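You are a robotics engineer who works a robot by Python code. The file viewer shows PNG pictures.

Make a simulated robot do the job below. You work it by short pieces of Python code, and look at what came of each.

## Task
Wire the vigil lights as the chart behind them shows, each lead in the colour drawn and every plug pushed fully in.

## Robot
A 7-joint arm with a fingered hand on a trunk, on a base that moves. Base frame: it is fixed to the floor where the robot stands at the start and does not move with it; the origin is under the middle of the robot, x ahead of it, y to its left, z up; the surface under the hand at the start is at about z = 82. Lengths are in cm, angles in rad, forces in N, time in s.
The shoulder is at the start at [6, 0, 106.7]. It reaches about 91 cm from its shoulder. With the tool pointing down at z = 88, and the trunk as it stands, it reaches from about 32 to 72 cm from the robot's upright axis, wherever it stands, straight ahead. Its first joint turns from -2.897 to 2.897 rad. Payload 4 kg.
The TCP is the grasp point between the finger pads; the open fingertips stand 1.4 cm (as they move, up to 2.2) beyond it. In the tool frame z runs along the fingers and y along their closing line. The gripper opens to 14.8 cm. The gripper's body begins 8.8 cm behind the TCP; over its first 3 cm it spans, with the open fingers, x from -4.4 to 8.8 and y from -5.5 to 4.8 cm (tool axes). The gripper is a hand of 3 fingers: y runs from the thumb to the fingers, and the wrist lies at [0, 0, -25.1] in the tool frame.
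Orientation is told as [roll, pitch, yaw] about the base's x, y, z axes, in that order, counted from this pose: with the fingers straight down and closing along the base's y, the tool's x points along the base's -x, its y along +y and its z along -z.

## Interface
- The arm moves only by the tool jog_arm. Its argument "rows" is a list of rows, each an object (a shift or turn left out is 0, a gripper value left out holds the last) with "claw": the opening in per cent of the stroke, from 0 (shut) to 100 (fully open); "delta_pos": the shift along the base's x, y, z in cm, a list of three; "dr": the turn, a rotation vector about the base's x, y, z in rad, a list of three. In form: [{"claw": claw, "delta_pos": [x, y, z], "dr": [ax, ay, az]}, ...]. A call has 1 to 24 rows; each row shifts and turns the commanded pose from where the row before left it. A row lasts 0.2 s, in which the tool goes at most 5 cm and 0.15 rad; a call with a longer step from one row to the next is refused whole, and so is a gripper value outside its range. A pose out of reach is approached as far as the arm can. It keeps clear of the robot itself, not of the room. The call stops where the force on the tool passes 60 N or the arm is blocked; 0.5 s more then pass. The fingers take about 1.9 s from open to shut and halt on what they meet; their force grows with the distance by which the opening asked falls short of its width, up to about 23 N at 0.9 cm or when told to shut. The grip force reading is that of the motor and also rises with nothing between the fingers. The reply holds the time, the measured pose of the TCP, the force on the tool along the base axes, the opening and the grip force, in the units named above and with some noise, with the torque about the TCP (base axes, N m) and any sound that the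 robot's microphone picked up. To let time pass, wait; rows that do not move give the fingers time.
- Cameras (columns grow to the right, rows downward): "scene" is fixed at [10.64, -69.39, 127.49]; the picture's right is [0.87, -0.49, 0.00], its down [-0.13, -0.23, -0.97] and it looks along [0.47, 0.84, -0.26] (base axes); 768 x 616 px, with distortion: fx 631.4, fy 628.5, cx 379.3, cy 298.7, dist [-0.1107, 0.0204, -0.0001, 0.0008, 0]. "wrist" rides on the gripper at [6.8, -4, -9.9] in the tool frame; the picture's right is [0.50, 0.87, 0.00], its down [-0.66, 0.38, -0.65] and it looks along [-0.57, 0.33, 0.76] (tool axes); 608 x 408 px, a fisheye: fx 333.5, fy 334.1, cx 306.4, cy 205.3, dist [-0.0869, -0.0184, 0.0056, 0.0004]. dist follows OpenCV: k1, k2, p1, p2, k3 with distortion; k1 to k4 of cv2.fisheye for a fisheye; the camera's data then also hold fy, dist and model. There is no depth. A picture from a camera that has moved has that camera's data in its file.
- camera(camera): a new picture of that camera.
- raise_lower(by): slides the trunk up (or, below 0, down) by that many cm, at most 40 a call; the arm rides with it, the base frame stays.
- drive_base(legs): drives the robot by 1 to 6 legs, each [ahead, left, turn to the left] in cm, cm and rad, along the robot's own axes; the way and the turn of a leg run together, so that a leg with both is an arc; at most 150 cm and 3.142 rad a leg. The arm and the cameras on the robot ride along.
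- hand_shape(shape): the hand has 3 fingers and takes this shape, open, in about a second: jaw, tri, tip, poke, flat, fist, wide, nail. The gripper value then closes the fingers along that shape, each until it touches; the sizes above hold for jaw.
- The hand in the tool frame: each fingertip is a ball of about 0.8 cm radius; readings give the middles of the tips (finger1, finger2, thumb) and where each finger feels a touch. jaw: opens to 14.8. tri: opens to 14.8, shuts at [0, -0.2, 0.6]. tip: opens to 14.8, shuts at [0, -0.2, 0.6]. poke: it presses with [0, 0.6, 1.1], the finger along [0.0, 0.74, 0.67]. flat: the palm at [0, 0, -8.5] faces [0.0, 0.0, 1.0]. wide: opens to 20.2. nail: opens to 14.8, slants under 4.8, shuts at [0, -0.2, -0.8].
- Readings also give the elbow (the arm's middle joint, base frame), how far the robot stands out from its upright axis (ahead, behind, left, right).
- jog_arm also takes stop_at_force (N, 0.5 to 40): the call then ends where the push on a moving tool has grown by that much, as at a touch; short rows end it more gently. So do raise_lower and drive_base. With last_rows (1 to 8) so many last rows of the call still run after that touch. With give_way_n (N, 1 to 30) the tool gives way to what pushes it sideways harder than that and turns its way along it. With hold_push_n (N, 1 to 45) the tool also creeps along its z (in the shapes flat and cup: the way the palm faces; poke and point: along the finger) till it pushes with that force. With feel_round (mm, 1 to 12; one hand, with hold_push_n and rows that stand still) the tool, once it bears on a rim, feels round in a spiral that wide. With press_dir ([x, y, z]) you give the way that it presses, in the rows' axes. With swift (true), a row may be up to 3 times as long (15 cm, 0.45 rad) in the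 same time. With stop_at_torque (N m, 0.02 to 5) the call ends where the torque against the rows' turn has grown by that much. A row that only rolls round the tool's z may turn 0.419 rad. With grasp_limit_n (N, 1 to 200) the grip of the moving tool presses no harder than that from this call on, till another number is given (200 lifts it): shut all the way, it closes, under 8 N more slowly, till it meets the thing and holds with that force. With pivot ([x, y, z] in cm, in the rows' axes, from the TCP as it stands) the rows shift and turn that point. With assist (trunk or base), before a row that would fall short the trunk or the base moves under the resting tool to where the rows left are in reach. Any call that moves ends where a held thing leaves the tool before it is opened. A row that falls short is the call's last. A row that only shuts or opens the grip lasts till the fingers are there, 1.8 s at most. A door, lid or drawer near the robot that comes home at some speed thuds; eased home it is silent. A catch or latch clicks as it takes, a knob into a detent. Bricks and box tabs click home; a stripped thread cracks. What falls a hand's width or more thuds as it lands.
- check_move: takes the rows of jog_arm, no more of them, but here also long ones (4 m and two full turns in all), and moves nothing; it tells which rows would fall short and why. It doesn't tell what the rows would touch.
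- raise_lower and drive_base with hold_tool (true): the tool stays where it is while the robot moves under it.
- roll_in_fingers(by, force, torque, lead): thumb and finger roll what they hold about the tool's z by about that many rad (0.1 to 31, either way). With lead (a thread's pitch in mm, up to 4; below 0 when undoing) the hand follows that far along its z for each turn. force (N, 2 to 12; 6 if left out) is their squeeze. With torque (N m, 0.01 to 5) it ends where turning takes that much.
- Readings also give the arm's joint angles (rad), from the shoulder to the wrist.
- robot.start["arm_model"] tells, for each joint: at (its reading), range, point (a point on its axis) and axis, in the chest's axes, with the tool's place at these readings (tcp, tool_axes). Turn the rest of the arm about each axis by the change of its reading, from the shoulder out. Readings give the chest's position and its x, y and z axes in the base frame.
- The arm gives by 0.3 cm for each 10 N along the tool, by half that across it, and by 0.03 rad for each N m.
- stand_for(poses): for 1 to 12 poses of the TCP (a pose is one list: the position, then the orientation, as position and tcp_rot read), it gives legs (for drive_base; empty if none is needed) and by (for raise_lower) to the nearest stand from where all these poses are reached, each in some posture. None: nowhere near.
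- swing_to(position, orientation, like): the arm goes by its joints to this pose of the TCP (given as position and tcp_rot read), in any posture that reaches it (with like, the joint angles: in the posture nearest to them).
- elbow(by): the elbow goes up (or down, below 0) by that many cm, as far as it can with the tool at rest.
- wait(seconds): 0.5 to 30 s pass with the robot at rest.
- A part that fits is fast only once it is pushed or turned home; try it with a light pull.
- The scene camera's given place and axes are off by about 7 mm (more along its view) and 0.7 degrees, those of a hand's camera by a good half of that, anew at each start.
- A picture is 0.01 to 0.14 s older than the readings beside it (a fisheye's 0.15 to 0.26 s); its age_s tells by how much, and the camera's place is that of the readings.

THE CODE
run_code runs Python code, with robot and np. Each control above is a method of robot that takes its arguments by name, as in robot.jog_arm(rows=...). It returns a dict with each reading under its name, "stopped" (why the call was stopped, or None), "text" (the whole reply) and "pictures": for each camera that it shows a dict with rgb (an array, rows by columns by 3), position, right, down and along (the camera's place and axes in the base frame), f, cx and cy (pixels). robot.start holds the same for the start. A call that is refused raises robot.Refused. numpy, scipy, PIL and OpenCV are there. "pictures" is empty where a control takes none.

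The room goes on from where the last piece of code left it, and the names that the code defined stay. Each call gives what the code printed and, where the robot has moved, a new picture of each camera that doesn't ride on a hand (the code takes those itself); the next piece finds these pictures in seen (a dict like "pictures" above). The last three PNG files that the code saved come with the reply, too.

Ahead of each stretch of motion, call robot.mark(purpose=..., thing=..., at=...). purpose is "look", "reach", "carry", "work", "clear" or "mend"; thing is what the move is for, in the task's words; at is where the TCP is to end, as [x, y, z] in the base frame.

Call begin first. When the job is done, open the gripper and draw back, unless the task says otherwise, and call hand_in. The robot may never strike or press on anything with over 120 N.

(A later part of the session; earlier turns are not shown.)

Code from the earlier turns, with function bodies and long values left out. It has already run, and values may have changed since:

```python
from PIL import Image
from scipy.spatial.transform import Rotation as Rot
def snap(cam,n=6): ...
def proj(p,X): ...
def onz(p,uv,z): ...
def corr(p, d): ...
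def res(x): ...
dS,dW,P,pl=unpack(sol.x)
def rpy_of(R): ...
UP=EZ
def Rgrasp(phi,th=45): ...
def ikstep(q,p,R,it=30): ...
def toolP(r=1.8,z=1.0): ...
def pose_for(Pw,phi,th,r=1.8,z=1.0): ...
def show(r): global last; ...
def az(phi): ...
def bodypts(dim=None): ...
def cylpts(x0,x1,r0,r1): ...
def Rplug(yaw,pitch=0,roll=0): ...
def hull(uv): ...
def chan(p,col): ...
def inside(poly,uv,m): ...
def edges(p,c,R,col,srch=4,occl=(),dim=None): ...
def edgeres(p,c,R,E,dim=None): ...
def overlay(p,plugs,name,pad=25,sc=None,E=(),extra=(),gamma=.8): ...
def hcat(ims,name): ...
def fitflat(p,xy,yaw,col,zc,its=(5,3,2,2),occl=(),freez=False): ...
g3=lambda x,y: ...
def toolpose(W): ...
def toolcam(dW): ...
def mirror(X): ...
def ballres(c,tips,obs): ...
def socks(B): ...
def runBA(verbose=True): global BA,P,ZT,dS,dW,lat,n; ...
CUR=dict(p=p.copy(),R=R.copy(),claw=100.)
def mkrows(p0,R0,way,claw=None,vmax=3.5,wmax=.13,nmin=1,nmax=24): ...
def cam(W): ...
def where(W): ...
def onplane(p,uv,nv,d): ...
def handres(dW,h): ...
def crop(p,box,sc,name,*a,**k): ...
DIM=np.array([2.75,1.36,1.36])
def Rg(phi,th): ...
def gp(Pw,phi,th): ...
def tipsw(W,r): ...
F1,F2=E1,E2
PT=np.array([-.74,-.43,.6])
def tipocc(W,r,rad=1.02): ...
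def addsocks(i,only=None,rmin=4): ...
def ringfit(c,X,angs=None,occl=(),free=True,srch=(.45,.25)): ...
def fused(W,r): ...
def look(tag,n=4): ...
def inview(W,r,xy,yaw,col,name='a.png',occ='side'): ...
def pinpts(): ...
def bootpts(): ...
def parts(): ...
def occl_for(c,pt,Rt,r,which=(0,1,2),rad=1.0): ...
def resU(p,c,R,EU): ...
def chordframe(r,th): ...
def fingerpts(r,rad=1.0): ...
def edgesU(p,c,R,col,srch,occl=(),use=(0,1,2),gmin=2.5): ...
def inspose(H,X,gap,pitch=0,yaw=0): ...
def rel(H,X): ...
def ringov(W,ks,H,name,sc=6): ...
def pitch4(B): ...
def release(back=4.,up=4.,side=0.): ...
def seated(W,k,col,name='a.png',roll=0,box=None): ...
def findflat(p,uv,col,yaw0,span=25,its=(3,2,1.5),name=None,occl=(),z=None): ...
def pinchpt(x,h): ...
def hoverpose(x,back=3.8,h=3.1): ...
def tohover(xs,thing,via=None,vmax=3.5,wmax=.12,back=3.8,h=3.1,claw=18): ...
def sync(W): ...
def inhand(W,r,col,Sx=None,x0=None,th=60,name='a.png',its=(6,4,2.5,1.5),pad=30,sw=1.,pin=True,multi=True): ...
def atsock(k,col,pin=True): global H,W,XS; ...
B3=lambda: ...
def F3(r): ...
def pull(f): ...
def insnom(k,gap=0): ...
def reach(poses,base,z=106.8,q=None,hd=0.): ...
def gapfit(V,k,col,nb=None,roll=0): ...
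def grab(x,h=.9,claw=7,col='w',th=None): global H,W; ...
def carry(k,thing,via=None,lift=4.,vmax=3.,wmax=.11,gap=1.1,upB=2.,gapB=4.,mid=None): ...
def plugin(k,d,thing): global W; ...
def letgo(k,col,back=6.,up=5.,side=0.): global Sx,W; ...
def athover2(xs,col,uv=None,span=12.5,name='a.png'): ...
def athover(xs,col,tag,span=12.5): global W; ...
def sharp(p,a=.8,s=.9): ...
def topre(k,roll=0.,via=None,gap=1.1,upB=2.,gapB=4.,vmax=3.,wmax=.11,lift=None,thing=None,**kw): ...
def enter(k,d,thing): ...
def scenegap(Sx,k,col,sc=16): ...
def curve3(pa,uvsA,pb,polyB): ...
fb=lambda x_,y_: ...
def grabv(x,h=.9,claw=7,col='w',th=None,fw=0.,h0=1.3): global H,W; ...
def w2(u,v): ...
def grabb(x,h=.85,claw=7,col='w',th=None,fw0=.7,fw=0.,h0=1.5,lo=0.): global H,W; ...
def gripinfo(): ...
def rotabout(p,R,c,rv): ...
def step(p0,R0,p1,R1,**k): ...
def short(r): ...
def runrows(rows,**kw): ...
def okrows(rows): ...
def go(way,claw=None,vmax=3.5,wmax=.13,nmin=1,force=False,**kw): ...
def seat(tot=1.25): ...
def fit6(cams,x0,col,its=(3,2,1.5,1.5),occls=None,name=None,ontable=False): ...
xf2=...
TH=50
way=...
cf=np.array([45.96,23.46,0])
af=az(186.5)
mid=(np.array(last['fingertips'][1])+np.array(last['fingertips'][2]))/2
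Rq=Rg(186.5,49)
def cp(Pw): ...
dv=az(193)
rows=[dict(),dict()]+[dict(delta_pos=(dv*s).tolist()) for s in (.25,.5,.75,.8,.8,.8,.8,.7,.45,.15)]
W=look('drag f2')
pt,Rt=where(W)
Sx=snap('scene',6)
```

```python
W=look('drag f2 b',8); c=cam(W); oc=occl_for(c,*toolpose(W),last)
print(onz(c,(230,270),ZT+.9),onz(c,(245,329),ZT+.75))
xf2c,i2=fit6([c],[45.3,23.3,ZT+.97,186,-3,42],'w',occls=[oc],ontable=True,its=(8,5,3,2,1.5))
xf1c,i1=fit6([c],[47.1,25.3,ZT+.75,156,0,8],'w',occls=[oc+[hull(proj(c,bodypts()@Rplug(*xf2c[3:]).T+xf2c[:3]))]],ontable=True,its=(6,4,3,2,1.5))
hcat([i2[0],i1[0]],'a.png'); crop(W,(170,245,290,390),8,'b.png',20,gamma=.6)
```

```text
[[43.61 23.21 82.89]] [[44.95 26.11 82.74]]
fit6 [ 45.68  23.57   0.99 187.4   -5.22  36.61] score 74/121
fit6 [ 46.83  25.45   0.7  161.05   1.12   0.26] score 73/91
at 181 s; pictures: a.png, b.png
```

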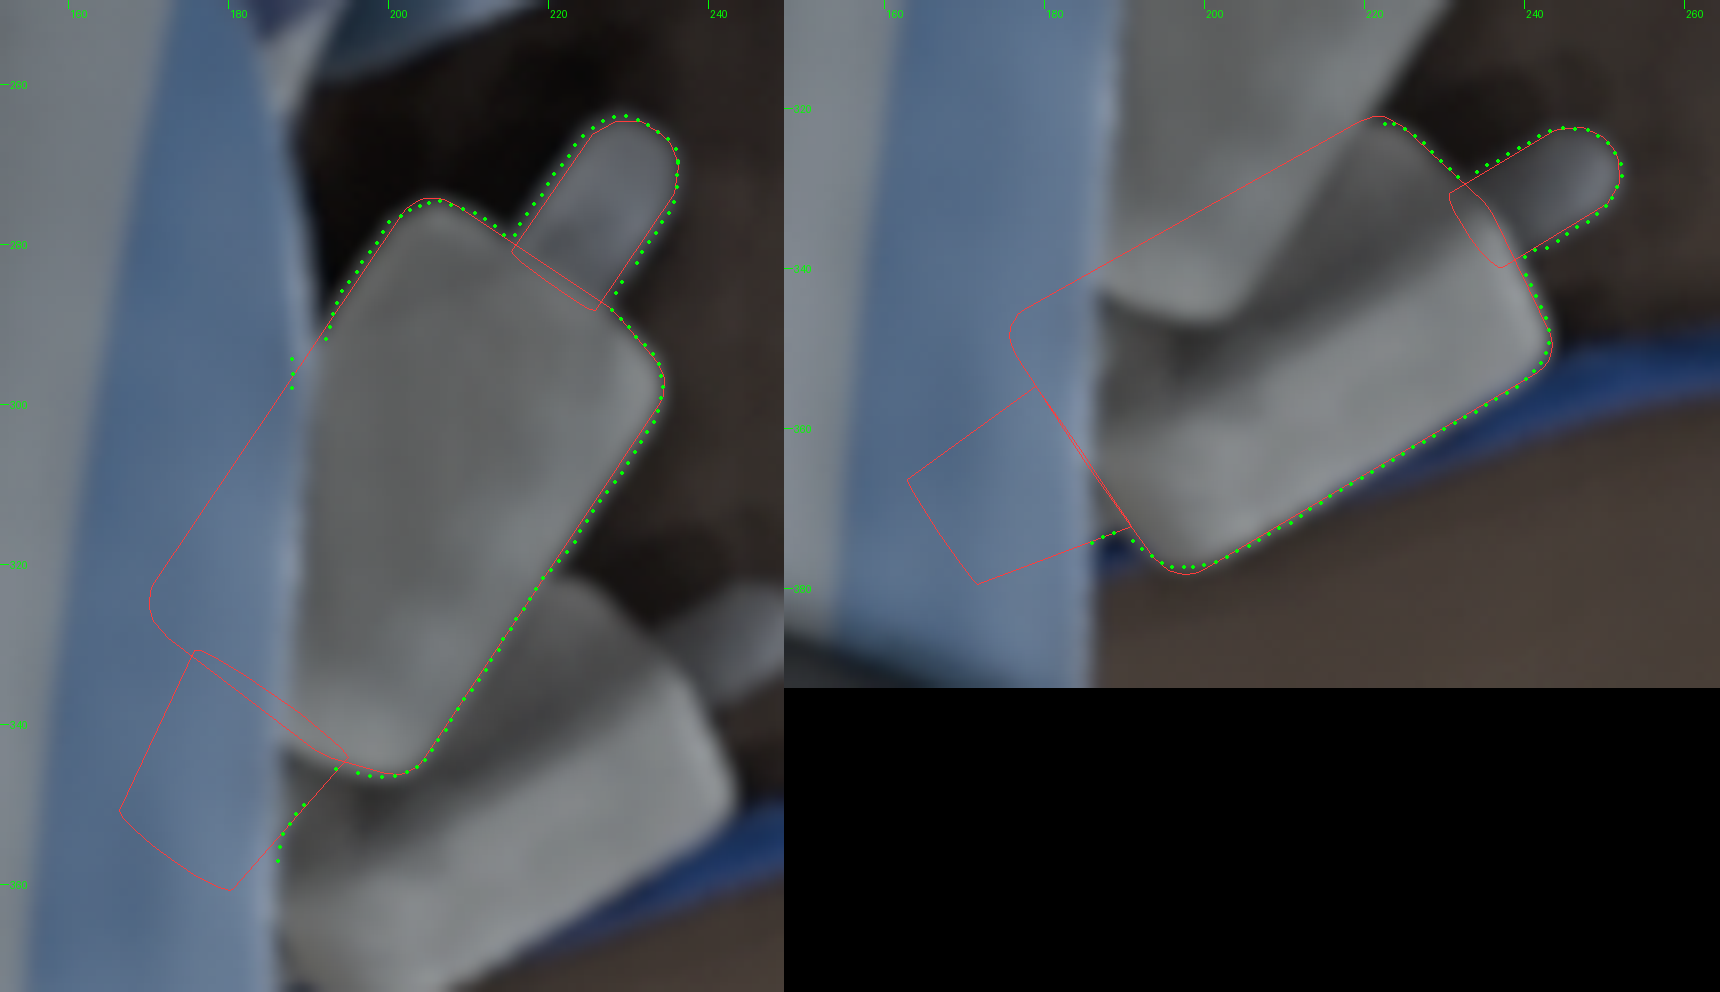

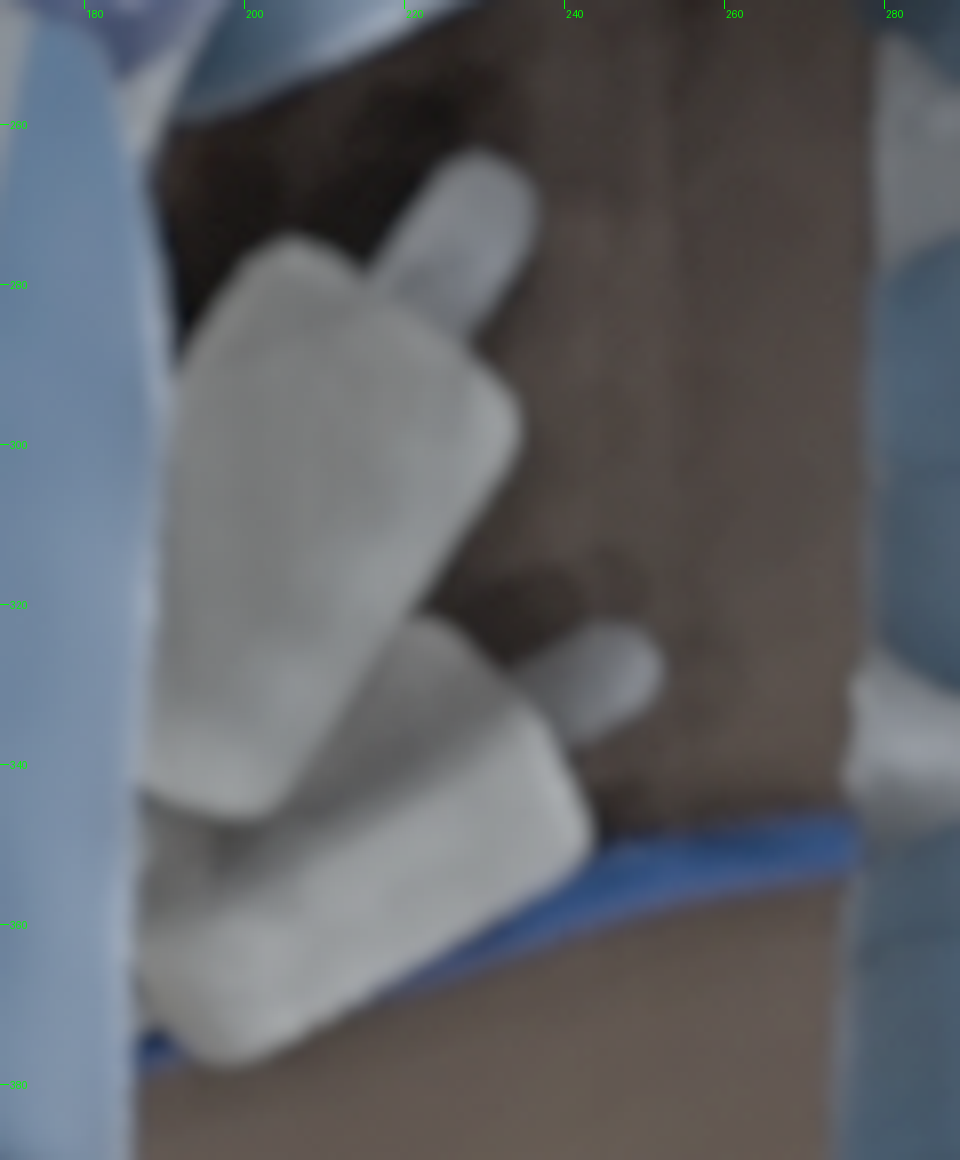

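```python
def tipsat(c): return np.array([[.7+.064*c,.4+.037*c,.6],[-.7-.064*c,.4+.037*c,.6],[0,-.8-.074*c,.6]])
def Rgr(phi,th,ro): return Rot.from_rotvec(az(phi)*np.radians(ro)).as_matrix()@Rg(phi,th)
print(F1,F2,PT)
sync(W); ph=187; a=az(ph); l=az(ph+90); T_=tipsat(14.5); mid=(T_[1]+T_[2])/2
Rq=Rgr(ph,40,-25); ch=Rq@(T_[1]-T_[2]); print('chord slope',np.degrees(np.arctan2(ch[2],-ch@l)),ch@a)
M=np.r_[xf2c[:2],ZT]-a*.15+l*.41+UP*1.6; pq=M-Rq@mid
print('tips',[(pq+Rq@t-np.r_[xf2c[:2],ZT])@np.c_[a,l,UP] for t in T_])
def boxsd(X,x): 
    q=np.abs((X-x[:3])@Rplug(*x[3:]))-np.array(DIM)/2; return np.linalg.norm(np.maximum(q,0),axis=1)+np.minimum(q.max(1),0)
def dense(F,k=6):
    h=len(F)//2; return np.concatenate([F]+[F[:h]*(1-t)+F[-h:]*t for t in np.linspace(0,1,k)])
Fp=fingerpts(dict(fingertips=T_),.9)
for j,F in enumerate(Fp):
    X=dense(F)@Rq.T+pq; print(j,'f1 %.2f f2 %.2f table %.2f'%(boxsd(X,xf1c).min(),boxsd(X,xf2c).min(),X[:,2].min()-ZT))
e1=Rq@F1; upv=UP*np.cos(np.radians(20))+l*np.sin(np.radians(20))
way=[(CUR['p']+UP*2.6-a*1.2,Rgr(ph,46,-8)),(pq+upv*2.6+a*.8,Rq),(pq+upv*1.3,Rq),(pq+upv*.3,Rq)]
rows=mkrows(CUR['p'],CUR['R'],way,claw=14.5,vmax=1.5,wmax=.09)+[dict(delta_pos=(-upv*.18).tolist()),dict(delta_pos=(-upv*.12).tolist()),dict()]
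print(okrows(rows),len(rows))
```

```text
[0.87 0.5  0.  ] [-0.5   0.87  0.  ] [-0.74 -0.43  0.6 ]
chord slope 24.941708752415472 -0.003936976147647666
tips [array([2.01, 1.18, 3.24]), array([-0.15, -1.06,  2.28]), array([-0.15,  1.88,  0.92])]
0 f1 3.22 f2 1.16 table 2.42
1 f1 4.98 f2 3.25 table 4.44
2 f1 7.80 f2 6.40 table 7.39
3 f1 -0.03 f2 0.18 table 1.33
4 f1 1.29 f2 1.62 table 2.66
5 f1 3.80 f2 4.54 table 4.86
6 f1 2.28 f2 0.21 table -0.13
7 f1 3.01 f2 1.61 table 0.51
8 f1 5.40 f2 4.60 table 1.32
True 11
at 181 s; pictures: scene
```

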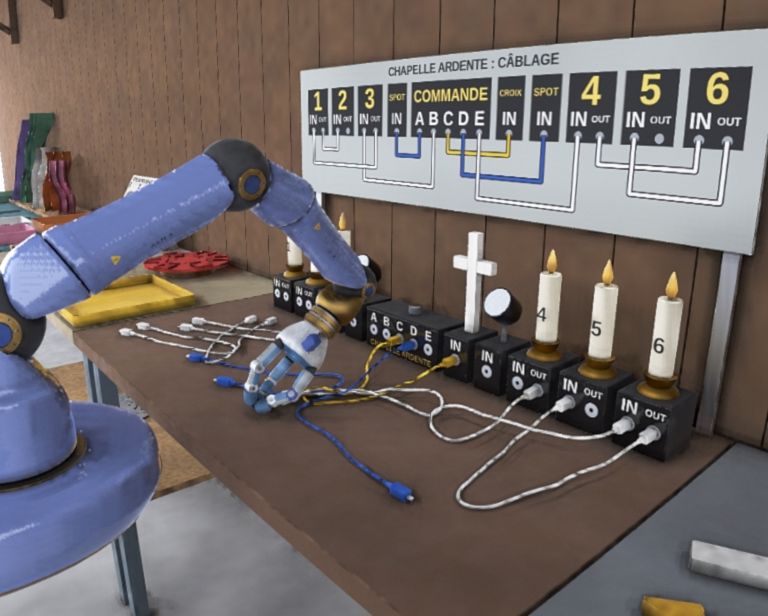

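```python
robot.mark(purpose='mend',thing='white lead, first plug: pinch it to draw it out of the tangle',at=pq.tolist())
r=go(way[:3],claw=14.5,vmax=1.5,wmax=.09)
W=look('above f2'); where(W); sync(W); c=cam(W)
xf2d,i2=fit6([c],xf2c,'w',occls=[occl_for(c,*toolpose(W),last)],ontable=True,its=(5,3,2,1.5))
hcat([i2[0],Image.fromarray(W['rgb']).resize((1216,816),Image.BICUBIC)],'a.png')
pt,Rt=toolpose(W); print('tips',[(pt+Rt@np.array(t)-np.r_[xf2d[:2],ZT])@np.c_[a,l,UP] for t in last['fingertips']])
```

```text
t 182.5 stop None pos [45.65, 22.28, 85.72] rot [0.762, 0.306, 0.932] F [-0.4, 0.0, -0.4] T [0.0, -0.01, -0.02] w 2.05 g 0.1
   tips [[1.61, 0.89, 0.6], [-1.66, 0.98, 0.61], [0.07, -1.89, 0.59]] q [0.086, 1.061, 0.374, 1.236, 0.073, 1.592, -2.178]
    {"joints allow a turn about the tool's z of": [5.76, -1.571]}
tool(cam) [45.63 22.19 85.7 ] minus cmd [-0.02 -0.06 -0.07] minus reading [-0.02 -0.09 -0.02] rot err [-0.24  0.44  0.24]
fit6 [ 45.78  23.57   0.89 193.14  -3.11  35.33] score 48/84
tips [array([2.11, 1.69, 4.37]), array([-0.  , -0.63,  3.44]), array([0.03, 2.44, 2.08])]
at 183 s; pictures: scene, a.png
```

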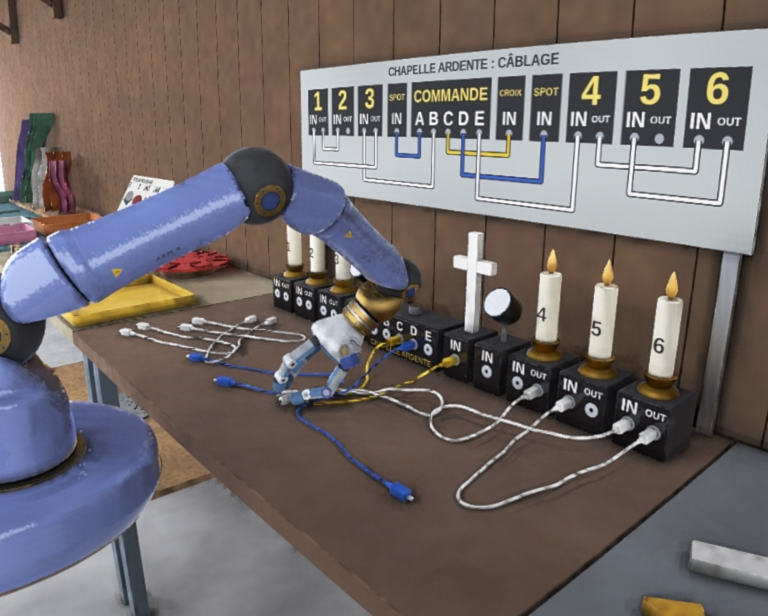

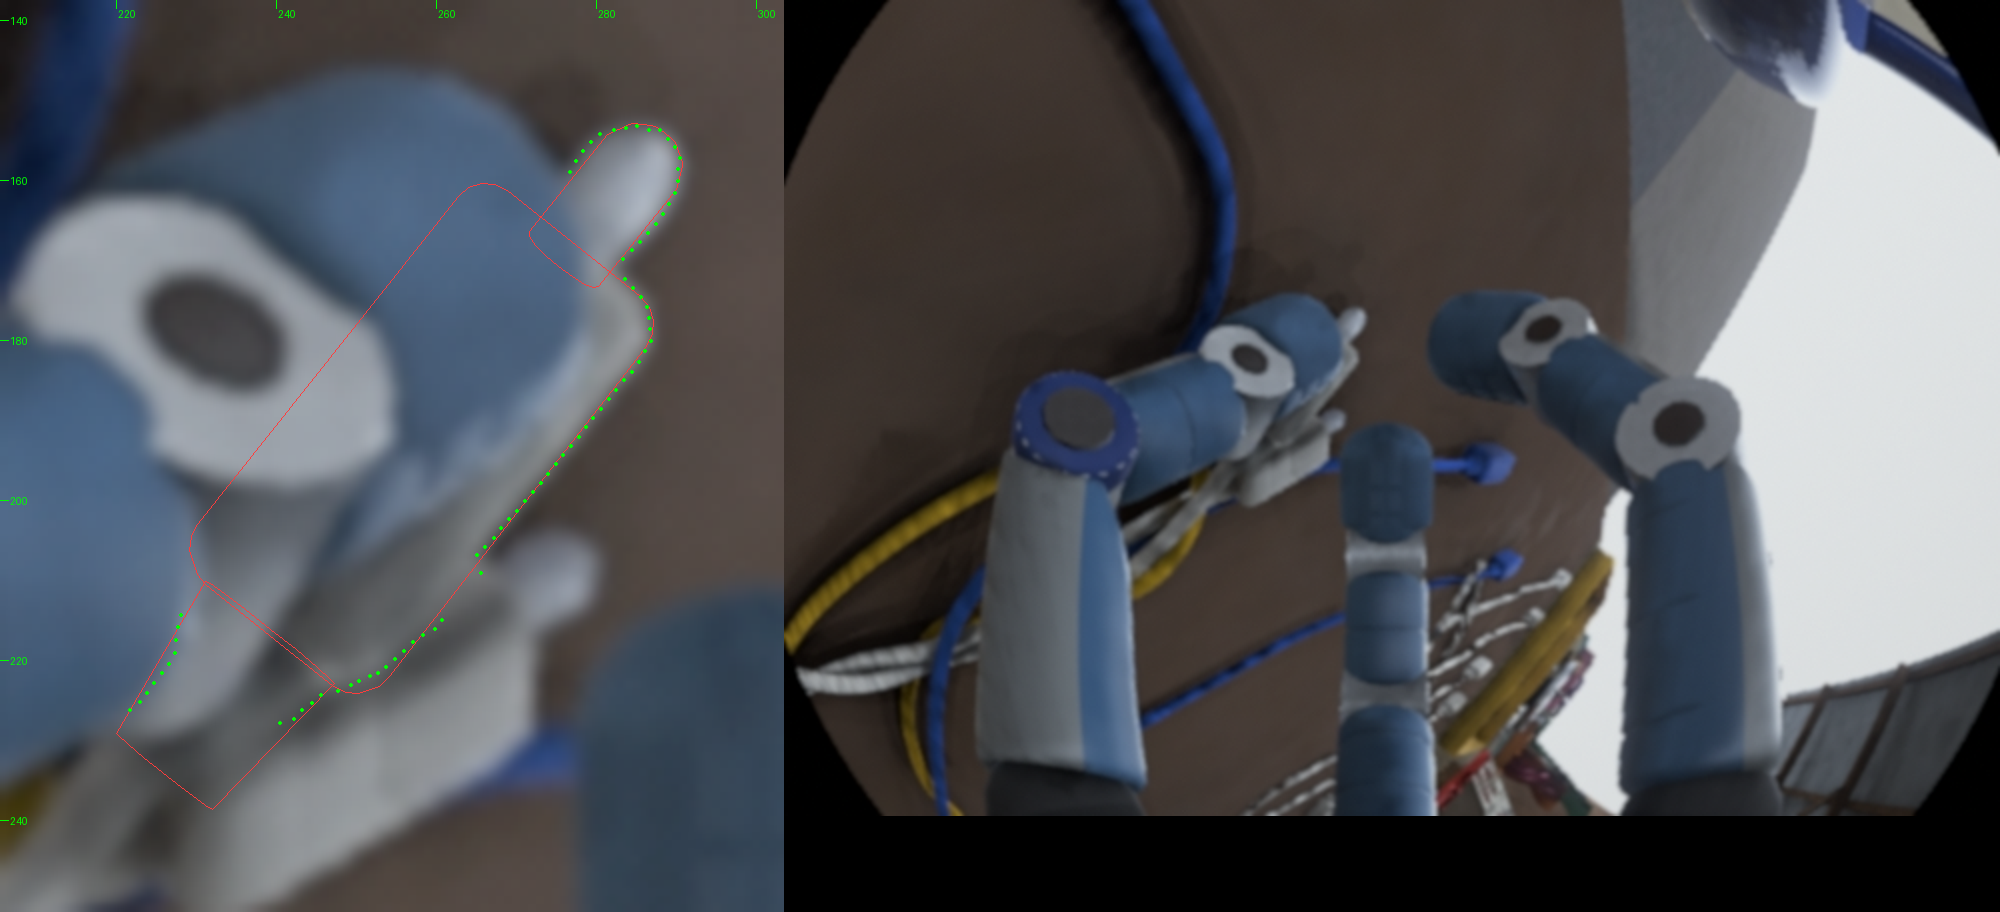

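```python
e=pq-CUR['p']-a*.05
rows=[dict(delta_pos=(e*f).tolist()) for f in (.4,.35,.17,.08)]+[dict(),dict(claw=11.5,delta_pos=[0,0,-.1]),dict(delta_pos=[0,0,-.06]),dict(claw=7),dict(),dict()]
r=runrows(rows,grasp_limit_n=9)
W=look('pinch f2'); pt,Rt=where(W); c=cam(W)
o=np.r_[xf2c[:2],ZT]; B_=np.c_[a,l,UP]
print('tips',[(pt+Rt@np.array(t)-o)@B_ for t in last['fingertips']]); print('touch',[None if t is None else (pt+Rt@np.array(t)-o)@B_ for t in last.get('touch',[])])
Sx=snap('scene',4); crop(sharp(Sx),(245,345,375,430),11,'b.png',10,gamma=.9); crop(W,(190,110,390,290),5,'a.png',20,gamma=.7)
```

```text
t 184.8 stop None pos [45.66, 22.75, 84.54] rot [0.763, 0.306, 0.93] F [0.0, -0.3, 0.8] T [0.0, -0.01, 0.01] w 1.49 g 5.0
   tips [[0.56, 0.37, 0.22], [-0.8, 0.87, 0.33], [-0.03, -1.11, 0.39]] q [0.073, 1.087, 0.372, 1.225, 0.07, 1.573, -2.175]
    {'mean force': [0.16, -0.06, 1.22], 'touch': [None, [-0.77, 0.37, 1.09], [-0.5, -1.05, 1.03]], "joints allow a turn about the tool's z of": [5.76, -1.571]}
tool(cam) [45.66 22.68 84.49] minus cmd [ 0.01 -0.02  0.1 ] minus reading [-0.   -0.07 -0.05] rot err [-0.02  0.05  0.04]
tips [array([0.78, 0.96, 2.76]), array([ 0.14, -0.34,  2.6 ]), array([-0.06,  1.46,  1.49])]
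touch [None, array([ 0.47, -0.24,  1.76]), array([0.07, 0.89, 0.95])]
at 186 s; pictures: scene, b.png, a.png
```

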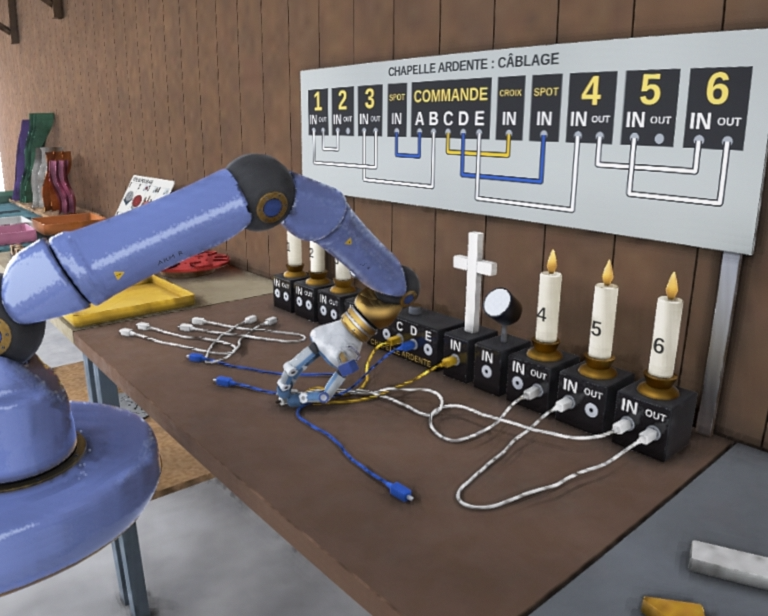

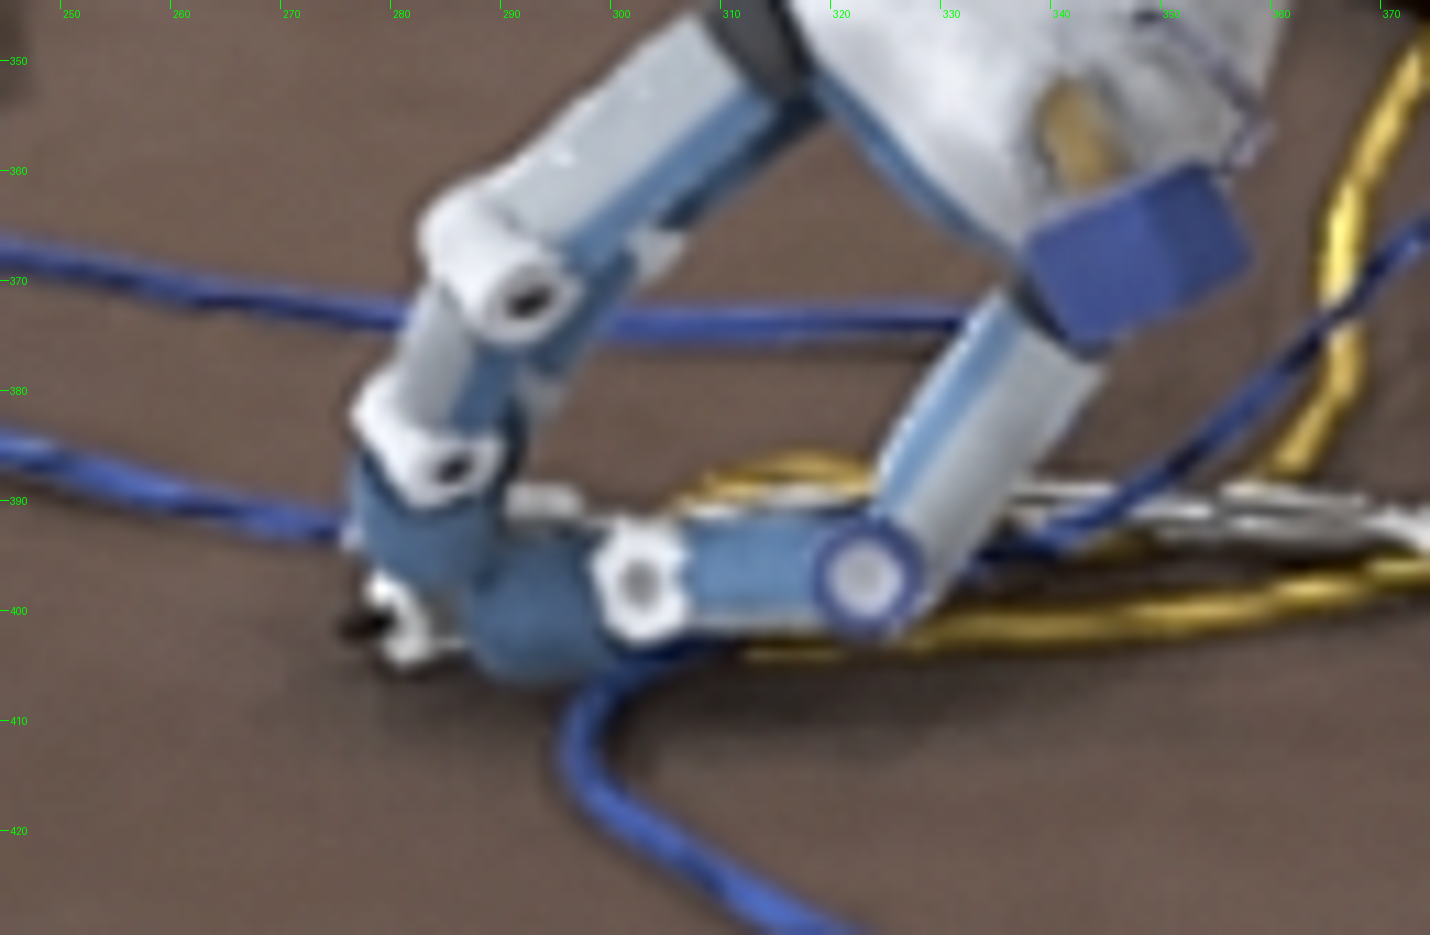

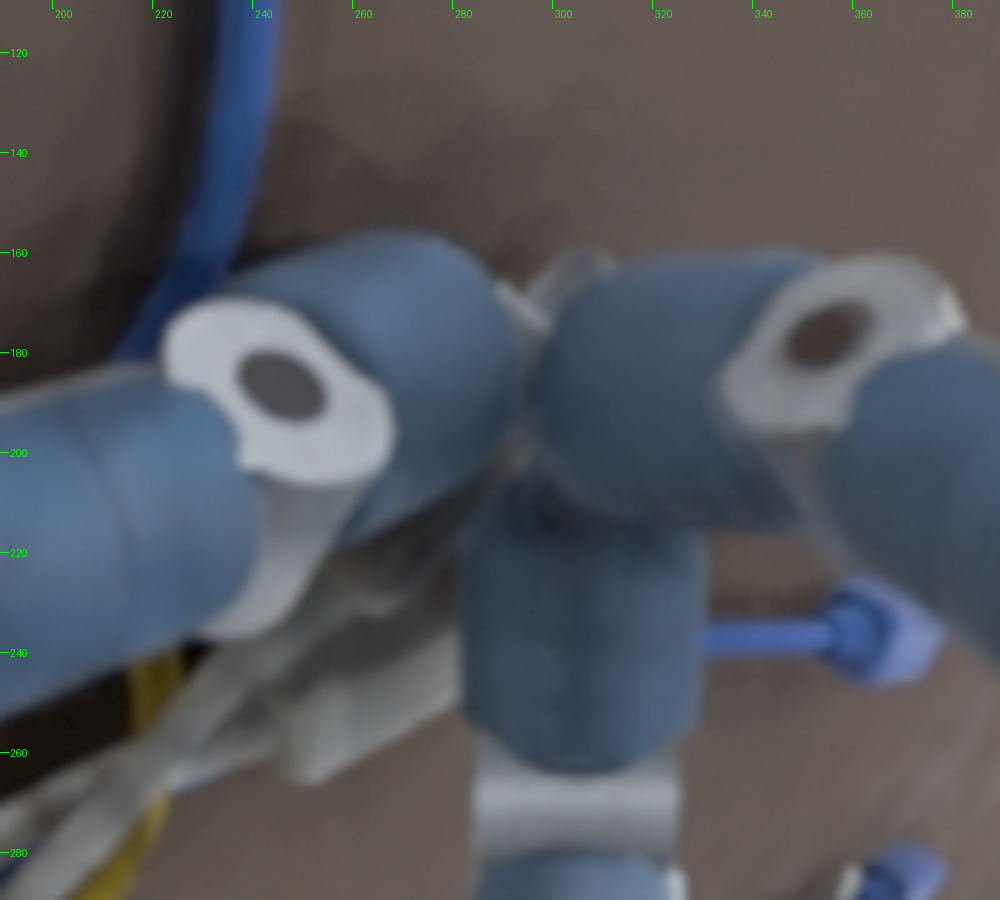

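```python
dv=az(200); W0=W
rows=[dict(),dict(),dict()]+[dict(delta_pos=(dv*s-UP*.04*s).tolist()) for s in (.12,.22,.3,.3,.25,.12)]+[dict(),dict()]
r=runrows(rows,hold_push_n=5,press_dir=[0,0,-1])
W=look('drag2 f2',3); pt,Rt=where(W)
print('tips',[(pt+Rt@np.array(t)-o)@B_ for t in last['fingertips']]); print('touch',[None if t is None else (pt+Rt@np.array(t)-o)@B_ for t in last.get('touch',[])])
Sx=snap('scene',3); crop(sharp(Sx),(245,345,375,430),11,'b.png',10,gamma=.9); hcat([crop(V,(190,110,390,290),4.5,'/tmp/a.png',20,gamma=.7) for V in (W0,W)],'a.png')
```

```text
t 188.2 stop None pos [44.6, 22.3, 84.24] rot [0.763, 0.303, 0.928] F [1.2, 0.8, 4.3] T [0.04, 0.01, 0.0] w 1.48 g 9.0
   tips [[0.44, 0.14, 0.07], [-0.6, 0.91, 0.28], [-0.02, -1.05, 0.26]] q [0.094, 1.058, 0.375, 1.3, 0.072, 1.532, -2.185]
    {'mean force': [2.01, 0.4, 4.16], 'touch': [None, [-0.48, 0.49, 0.82], [-0.22, -0.84, 0.86]], "joints allow a turn about the tool's z of": [5.76, -1.571]}
TEXT ['mean force: [2.01, 0.4, 4.16]', 'touch: [-, [-0.48, 0.49, 0.82], [-0.22, -0.84, 0.86]]', "joints allow a turn about the tool's z of: [5.76, -1.571]"]
tool(cam) [44.53 22.23 84.25] minus cmd [-0.07 -0.07  0.01] minus reading [-0.07 -0.07  0.01] rot err [ 0.16 -0.03  0.1 ]
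tips [array([1.69, 1.39, 2.43]), array([1.44, 0.1 , 2.49]), array([1.06, 1.78, 1.38])]
touch [None, array([1.71, 0.28, 1.87]), array([1.4 , 1.31, 1.05])]
at 189 s; pictures: scene, b.png, a.png
```

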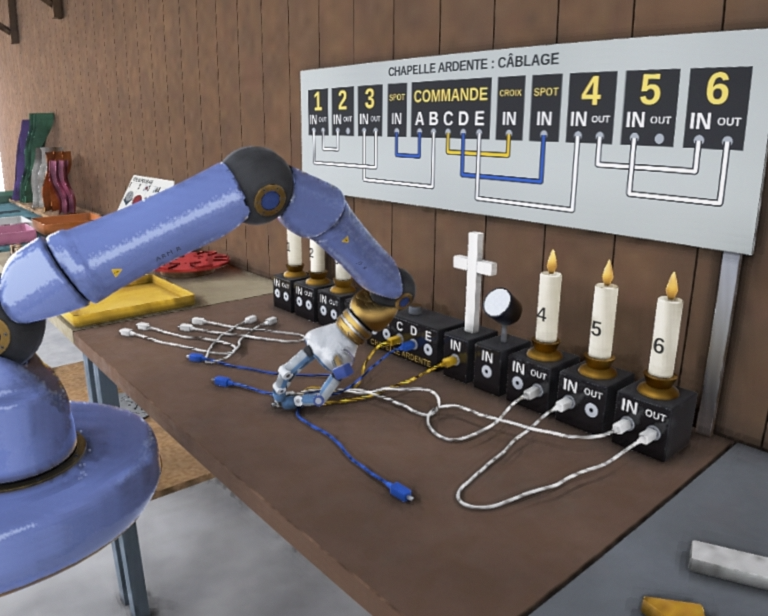

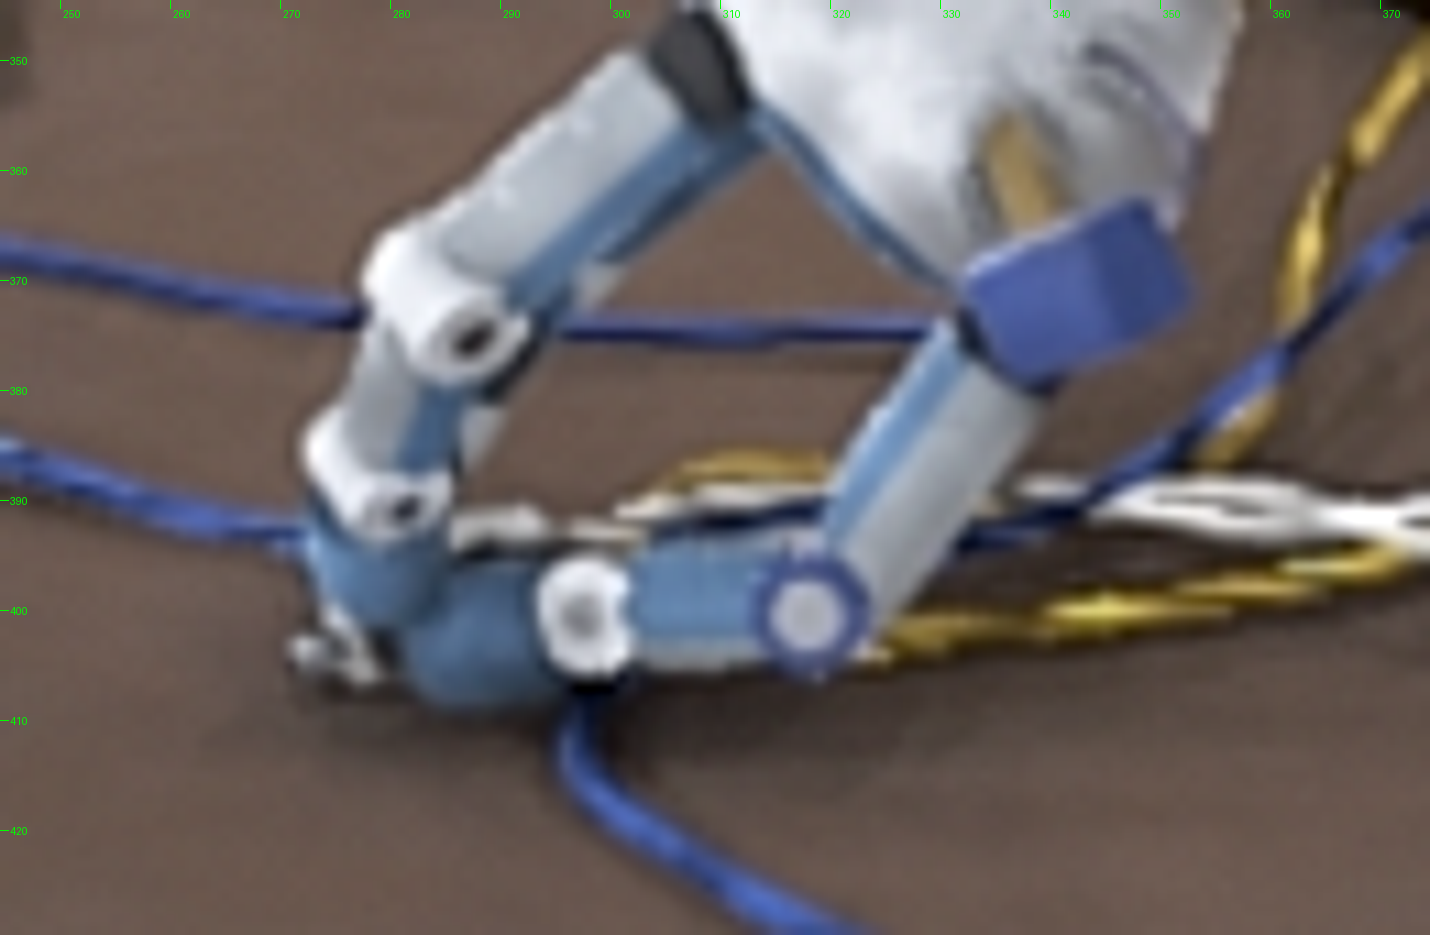

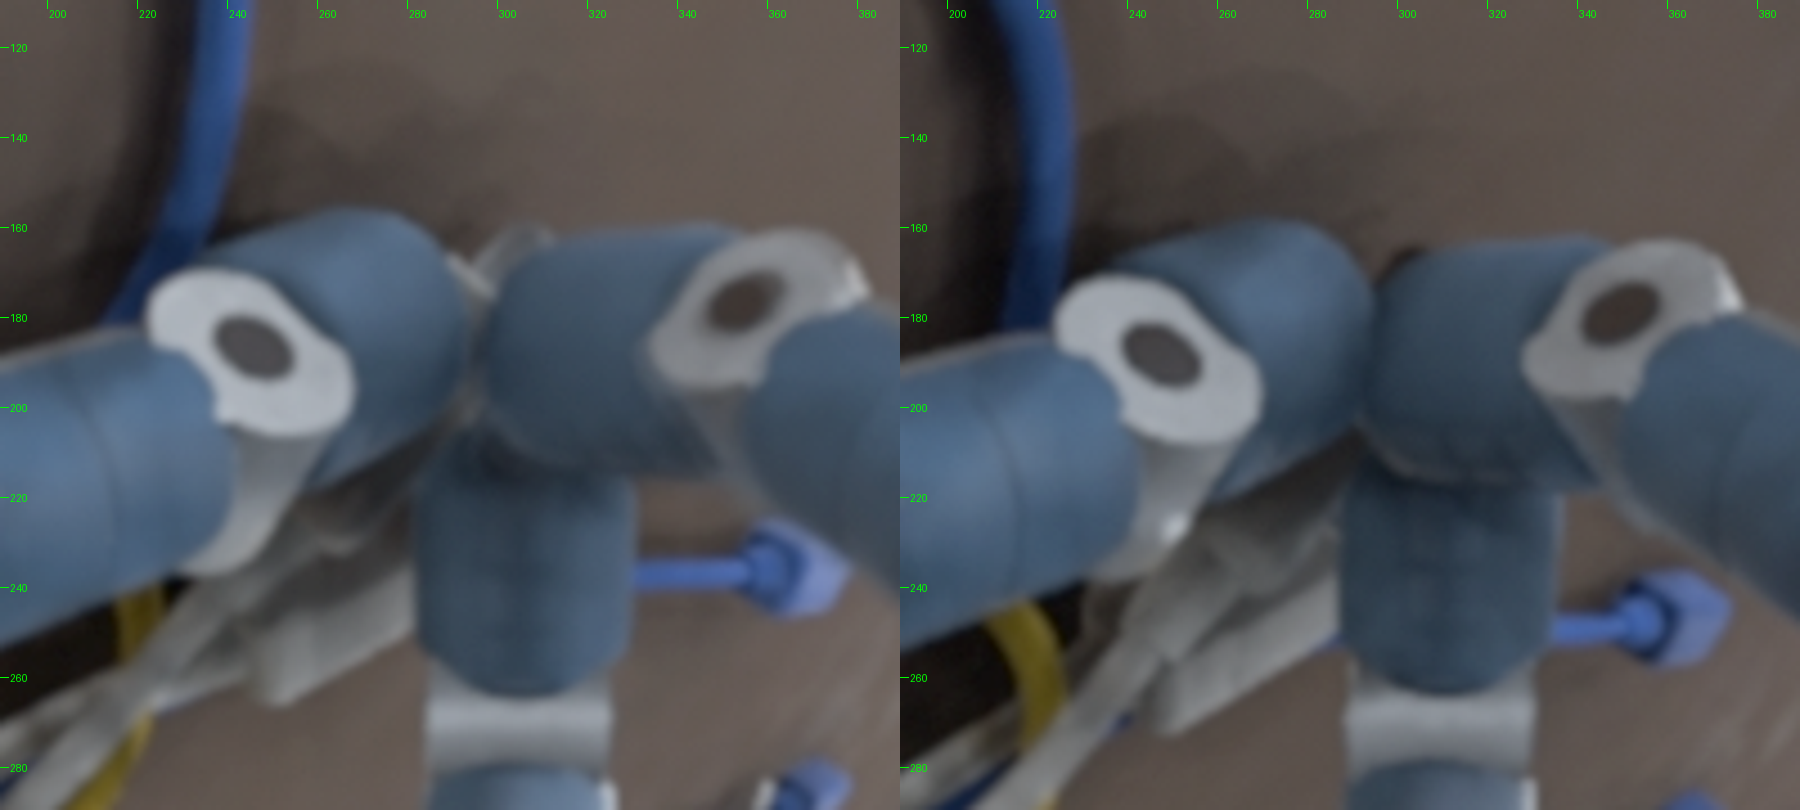

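```python
W0=W
rows=[dict(delta_pos=(az(d_)*s-UP*.03*s).tolist()) for s,d_ in ((.35,205),(.7,210),(.85,215),(.85,218),(.65,222),(.3,225))]
r=runrows(rows,hold_push_n=5,press_dir=[0,0,-1])
W=look('drag3 f2',3); pt,Rt=where(W)
print('tips',[(pt+Rt@np.array(t)-o)@B_ for t in last['fingertips']]); print('touch',[None if t is None else (pt+Rt@np.array(t)-o)@B_ for t in last.get('touch',[])])
Sx=snap('scene',3); crop(sharp(Sx),(235,345,375,430),11,'b.png',10,gamma=.9); crop(W,(100,110,420,380),4,'a.png',20,gamma=.7)
```

```text
t 190.2 stop stopped in row 5: the held thing left the tool; the commanded pose is now the measured one pos [42.87, 21.41, 84.11] rot [0.763, 0.305, 0.929] F [-0.7, 0.4, 0.1] T [0.04, -0.03, 0.01] w 1.12 g 9.3
   tips [[0.68, 0.33, 0.29], [-0.64, 0.27, 0.32], [-0.03, -0.86, 0.31]] q [0.12, 1.021, 0.377, 1.391, 0.065, 1.484, -2.201]
    {"joints allow a turn about the tool's z of": [5.934, -1.571], 'stopped in row 5': 'the held thing left the tool; the commanded pose is now the measured one'}
TEXT ["joints allow a turn about the tool's z of: [5.934, -1.571]", 'stopped in row 5: the held thing left the tool; the commanded pose is now the measured one']
tool(cam) [42.91 21.37 84.13] minus cmd [ 0.04 -0.04  0.02] minus reading [ 0.04 -0.04  0.02] rot err [ 0.09 -0.15 -0.05]
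tips [array([3.78, 2.01, 2.36]), array([2.9 , 1.13, 1.91]), array([2.87, 2.29, 1.36])]
touch []
at 190 s; pictures: scene, b.png, a.png
```

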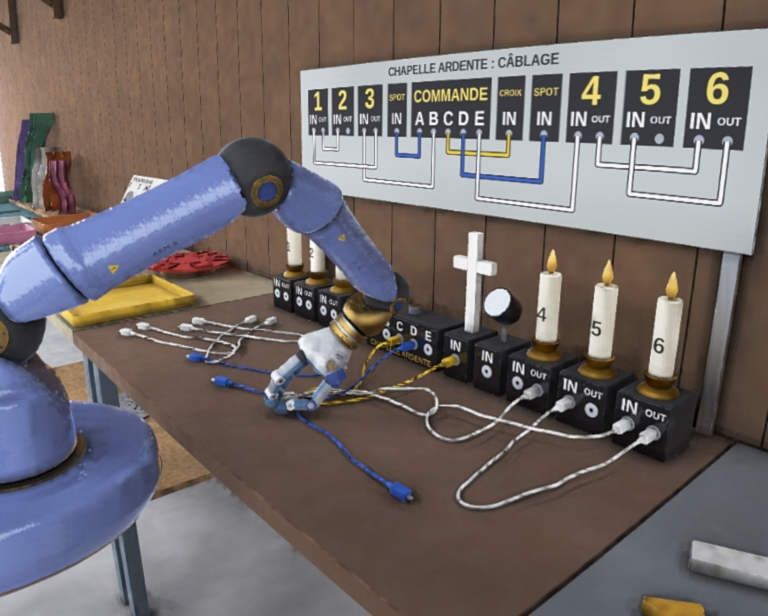

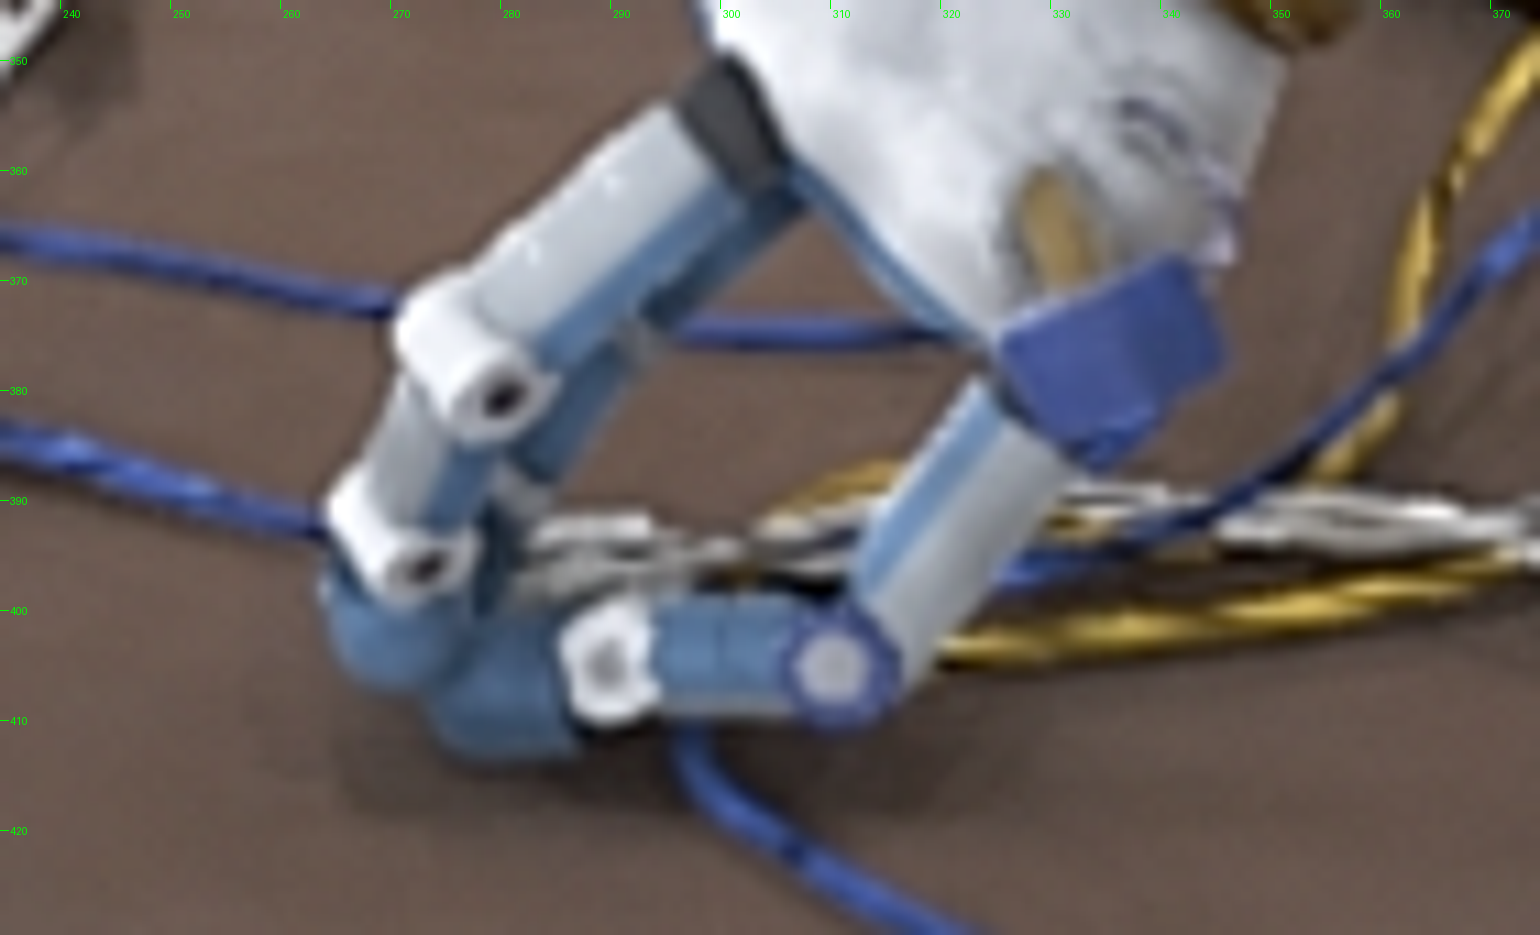

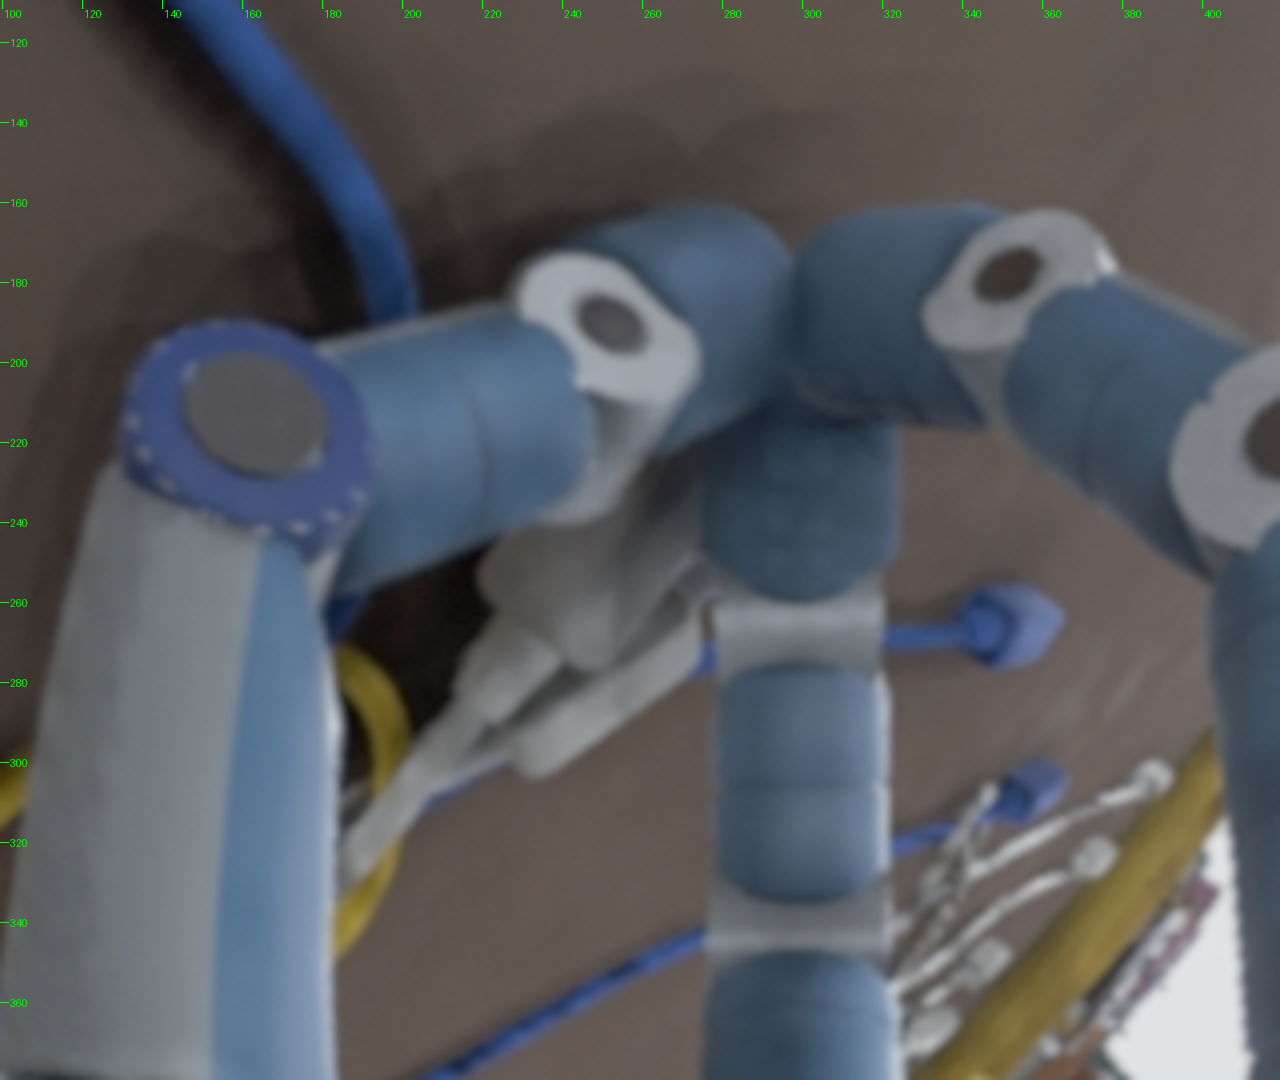

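```python
sync(W); robot.mark(purpose='mend',thing='white lead, first plug: pinch its nose',at=[43.9,22.7,83.7])
r=go([(CUR['p']+UP*1.3-az(10)*.3,Rgr(188,38,-18)),gp([41.6,22.3,ZT+3.0],190,34)],claw=17,vmax=1.3,wmax=.1,grasp_limit_n=12)
W=look('front f2',8); where(W); Sx=snap('scene',10); cs=corr(Sx,dS); c=cam(W)
crop(W,(100,150,380,400),4.5,'a.png',20,gamma=.7); crop(sharp(Sx),(235,345,375,430),11,'b.png',10,gamma=.9)
```

```text
t 192.1 stop None pos [41.3, 22.26, 86.13] rot [0.326, 0.507, 0.783] F [-0.2, 1.0, -0.8] T [0.0, -0.04, 0.01] w 2.47 g 0.1
   tips [[1.84, 1.01, 0.7], [-1.85, 1.12, 0.56], [-0.06, -2.06, 0.68]] q [-0.117, 0.826, 0.276, 1.557, -0.098, 1.37, -1.854]
    {"joints allow a turn about the tool's z of": [5.76, -1.92]}
tool(cam) [41.22 22.22 86.  ] minus cmd [-0.01 -0.02  0.03] minus reading [-0.08 -0.04 -0.13] rot err [-0.07 -0.08  0.06]
at 192 s; pictures: scene, a.png, b.png
```

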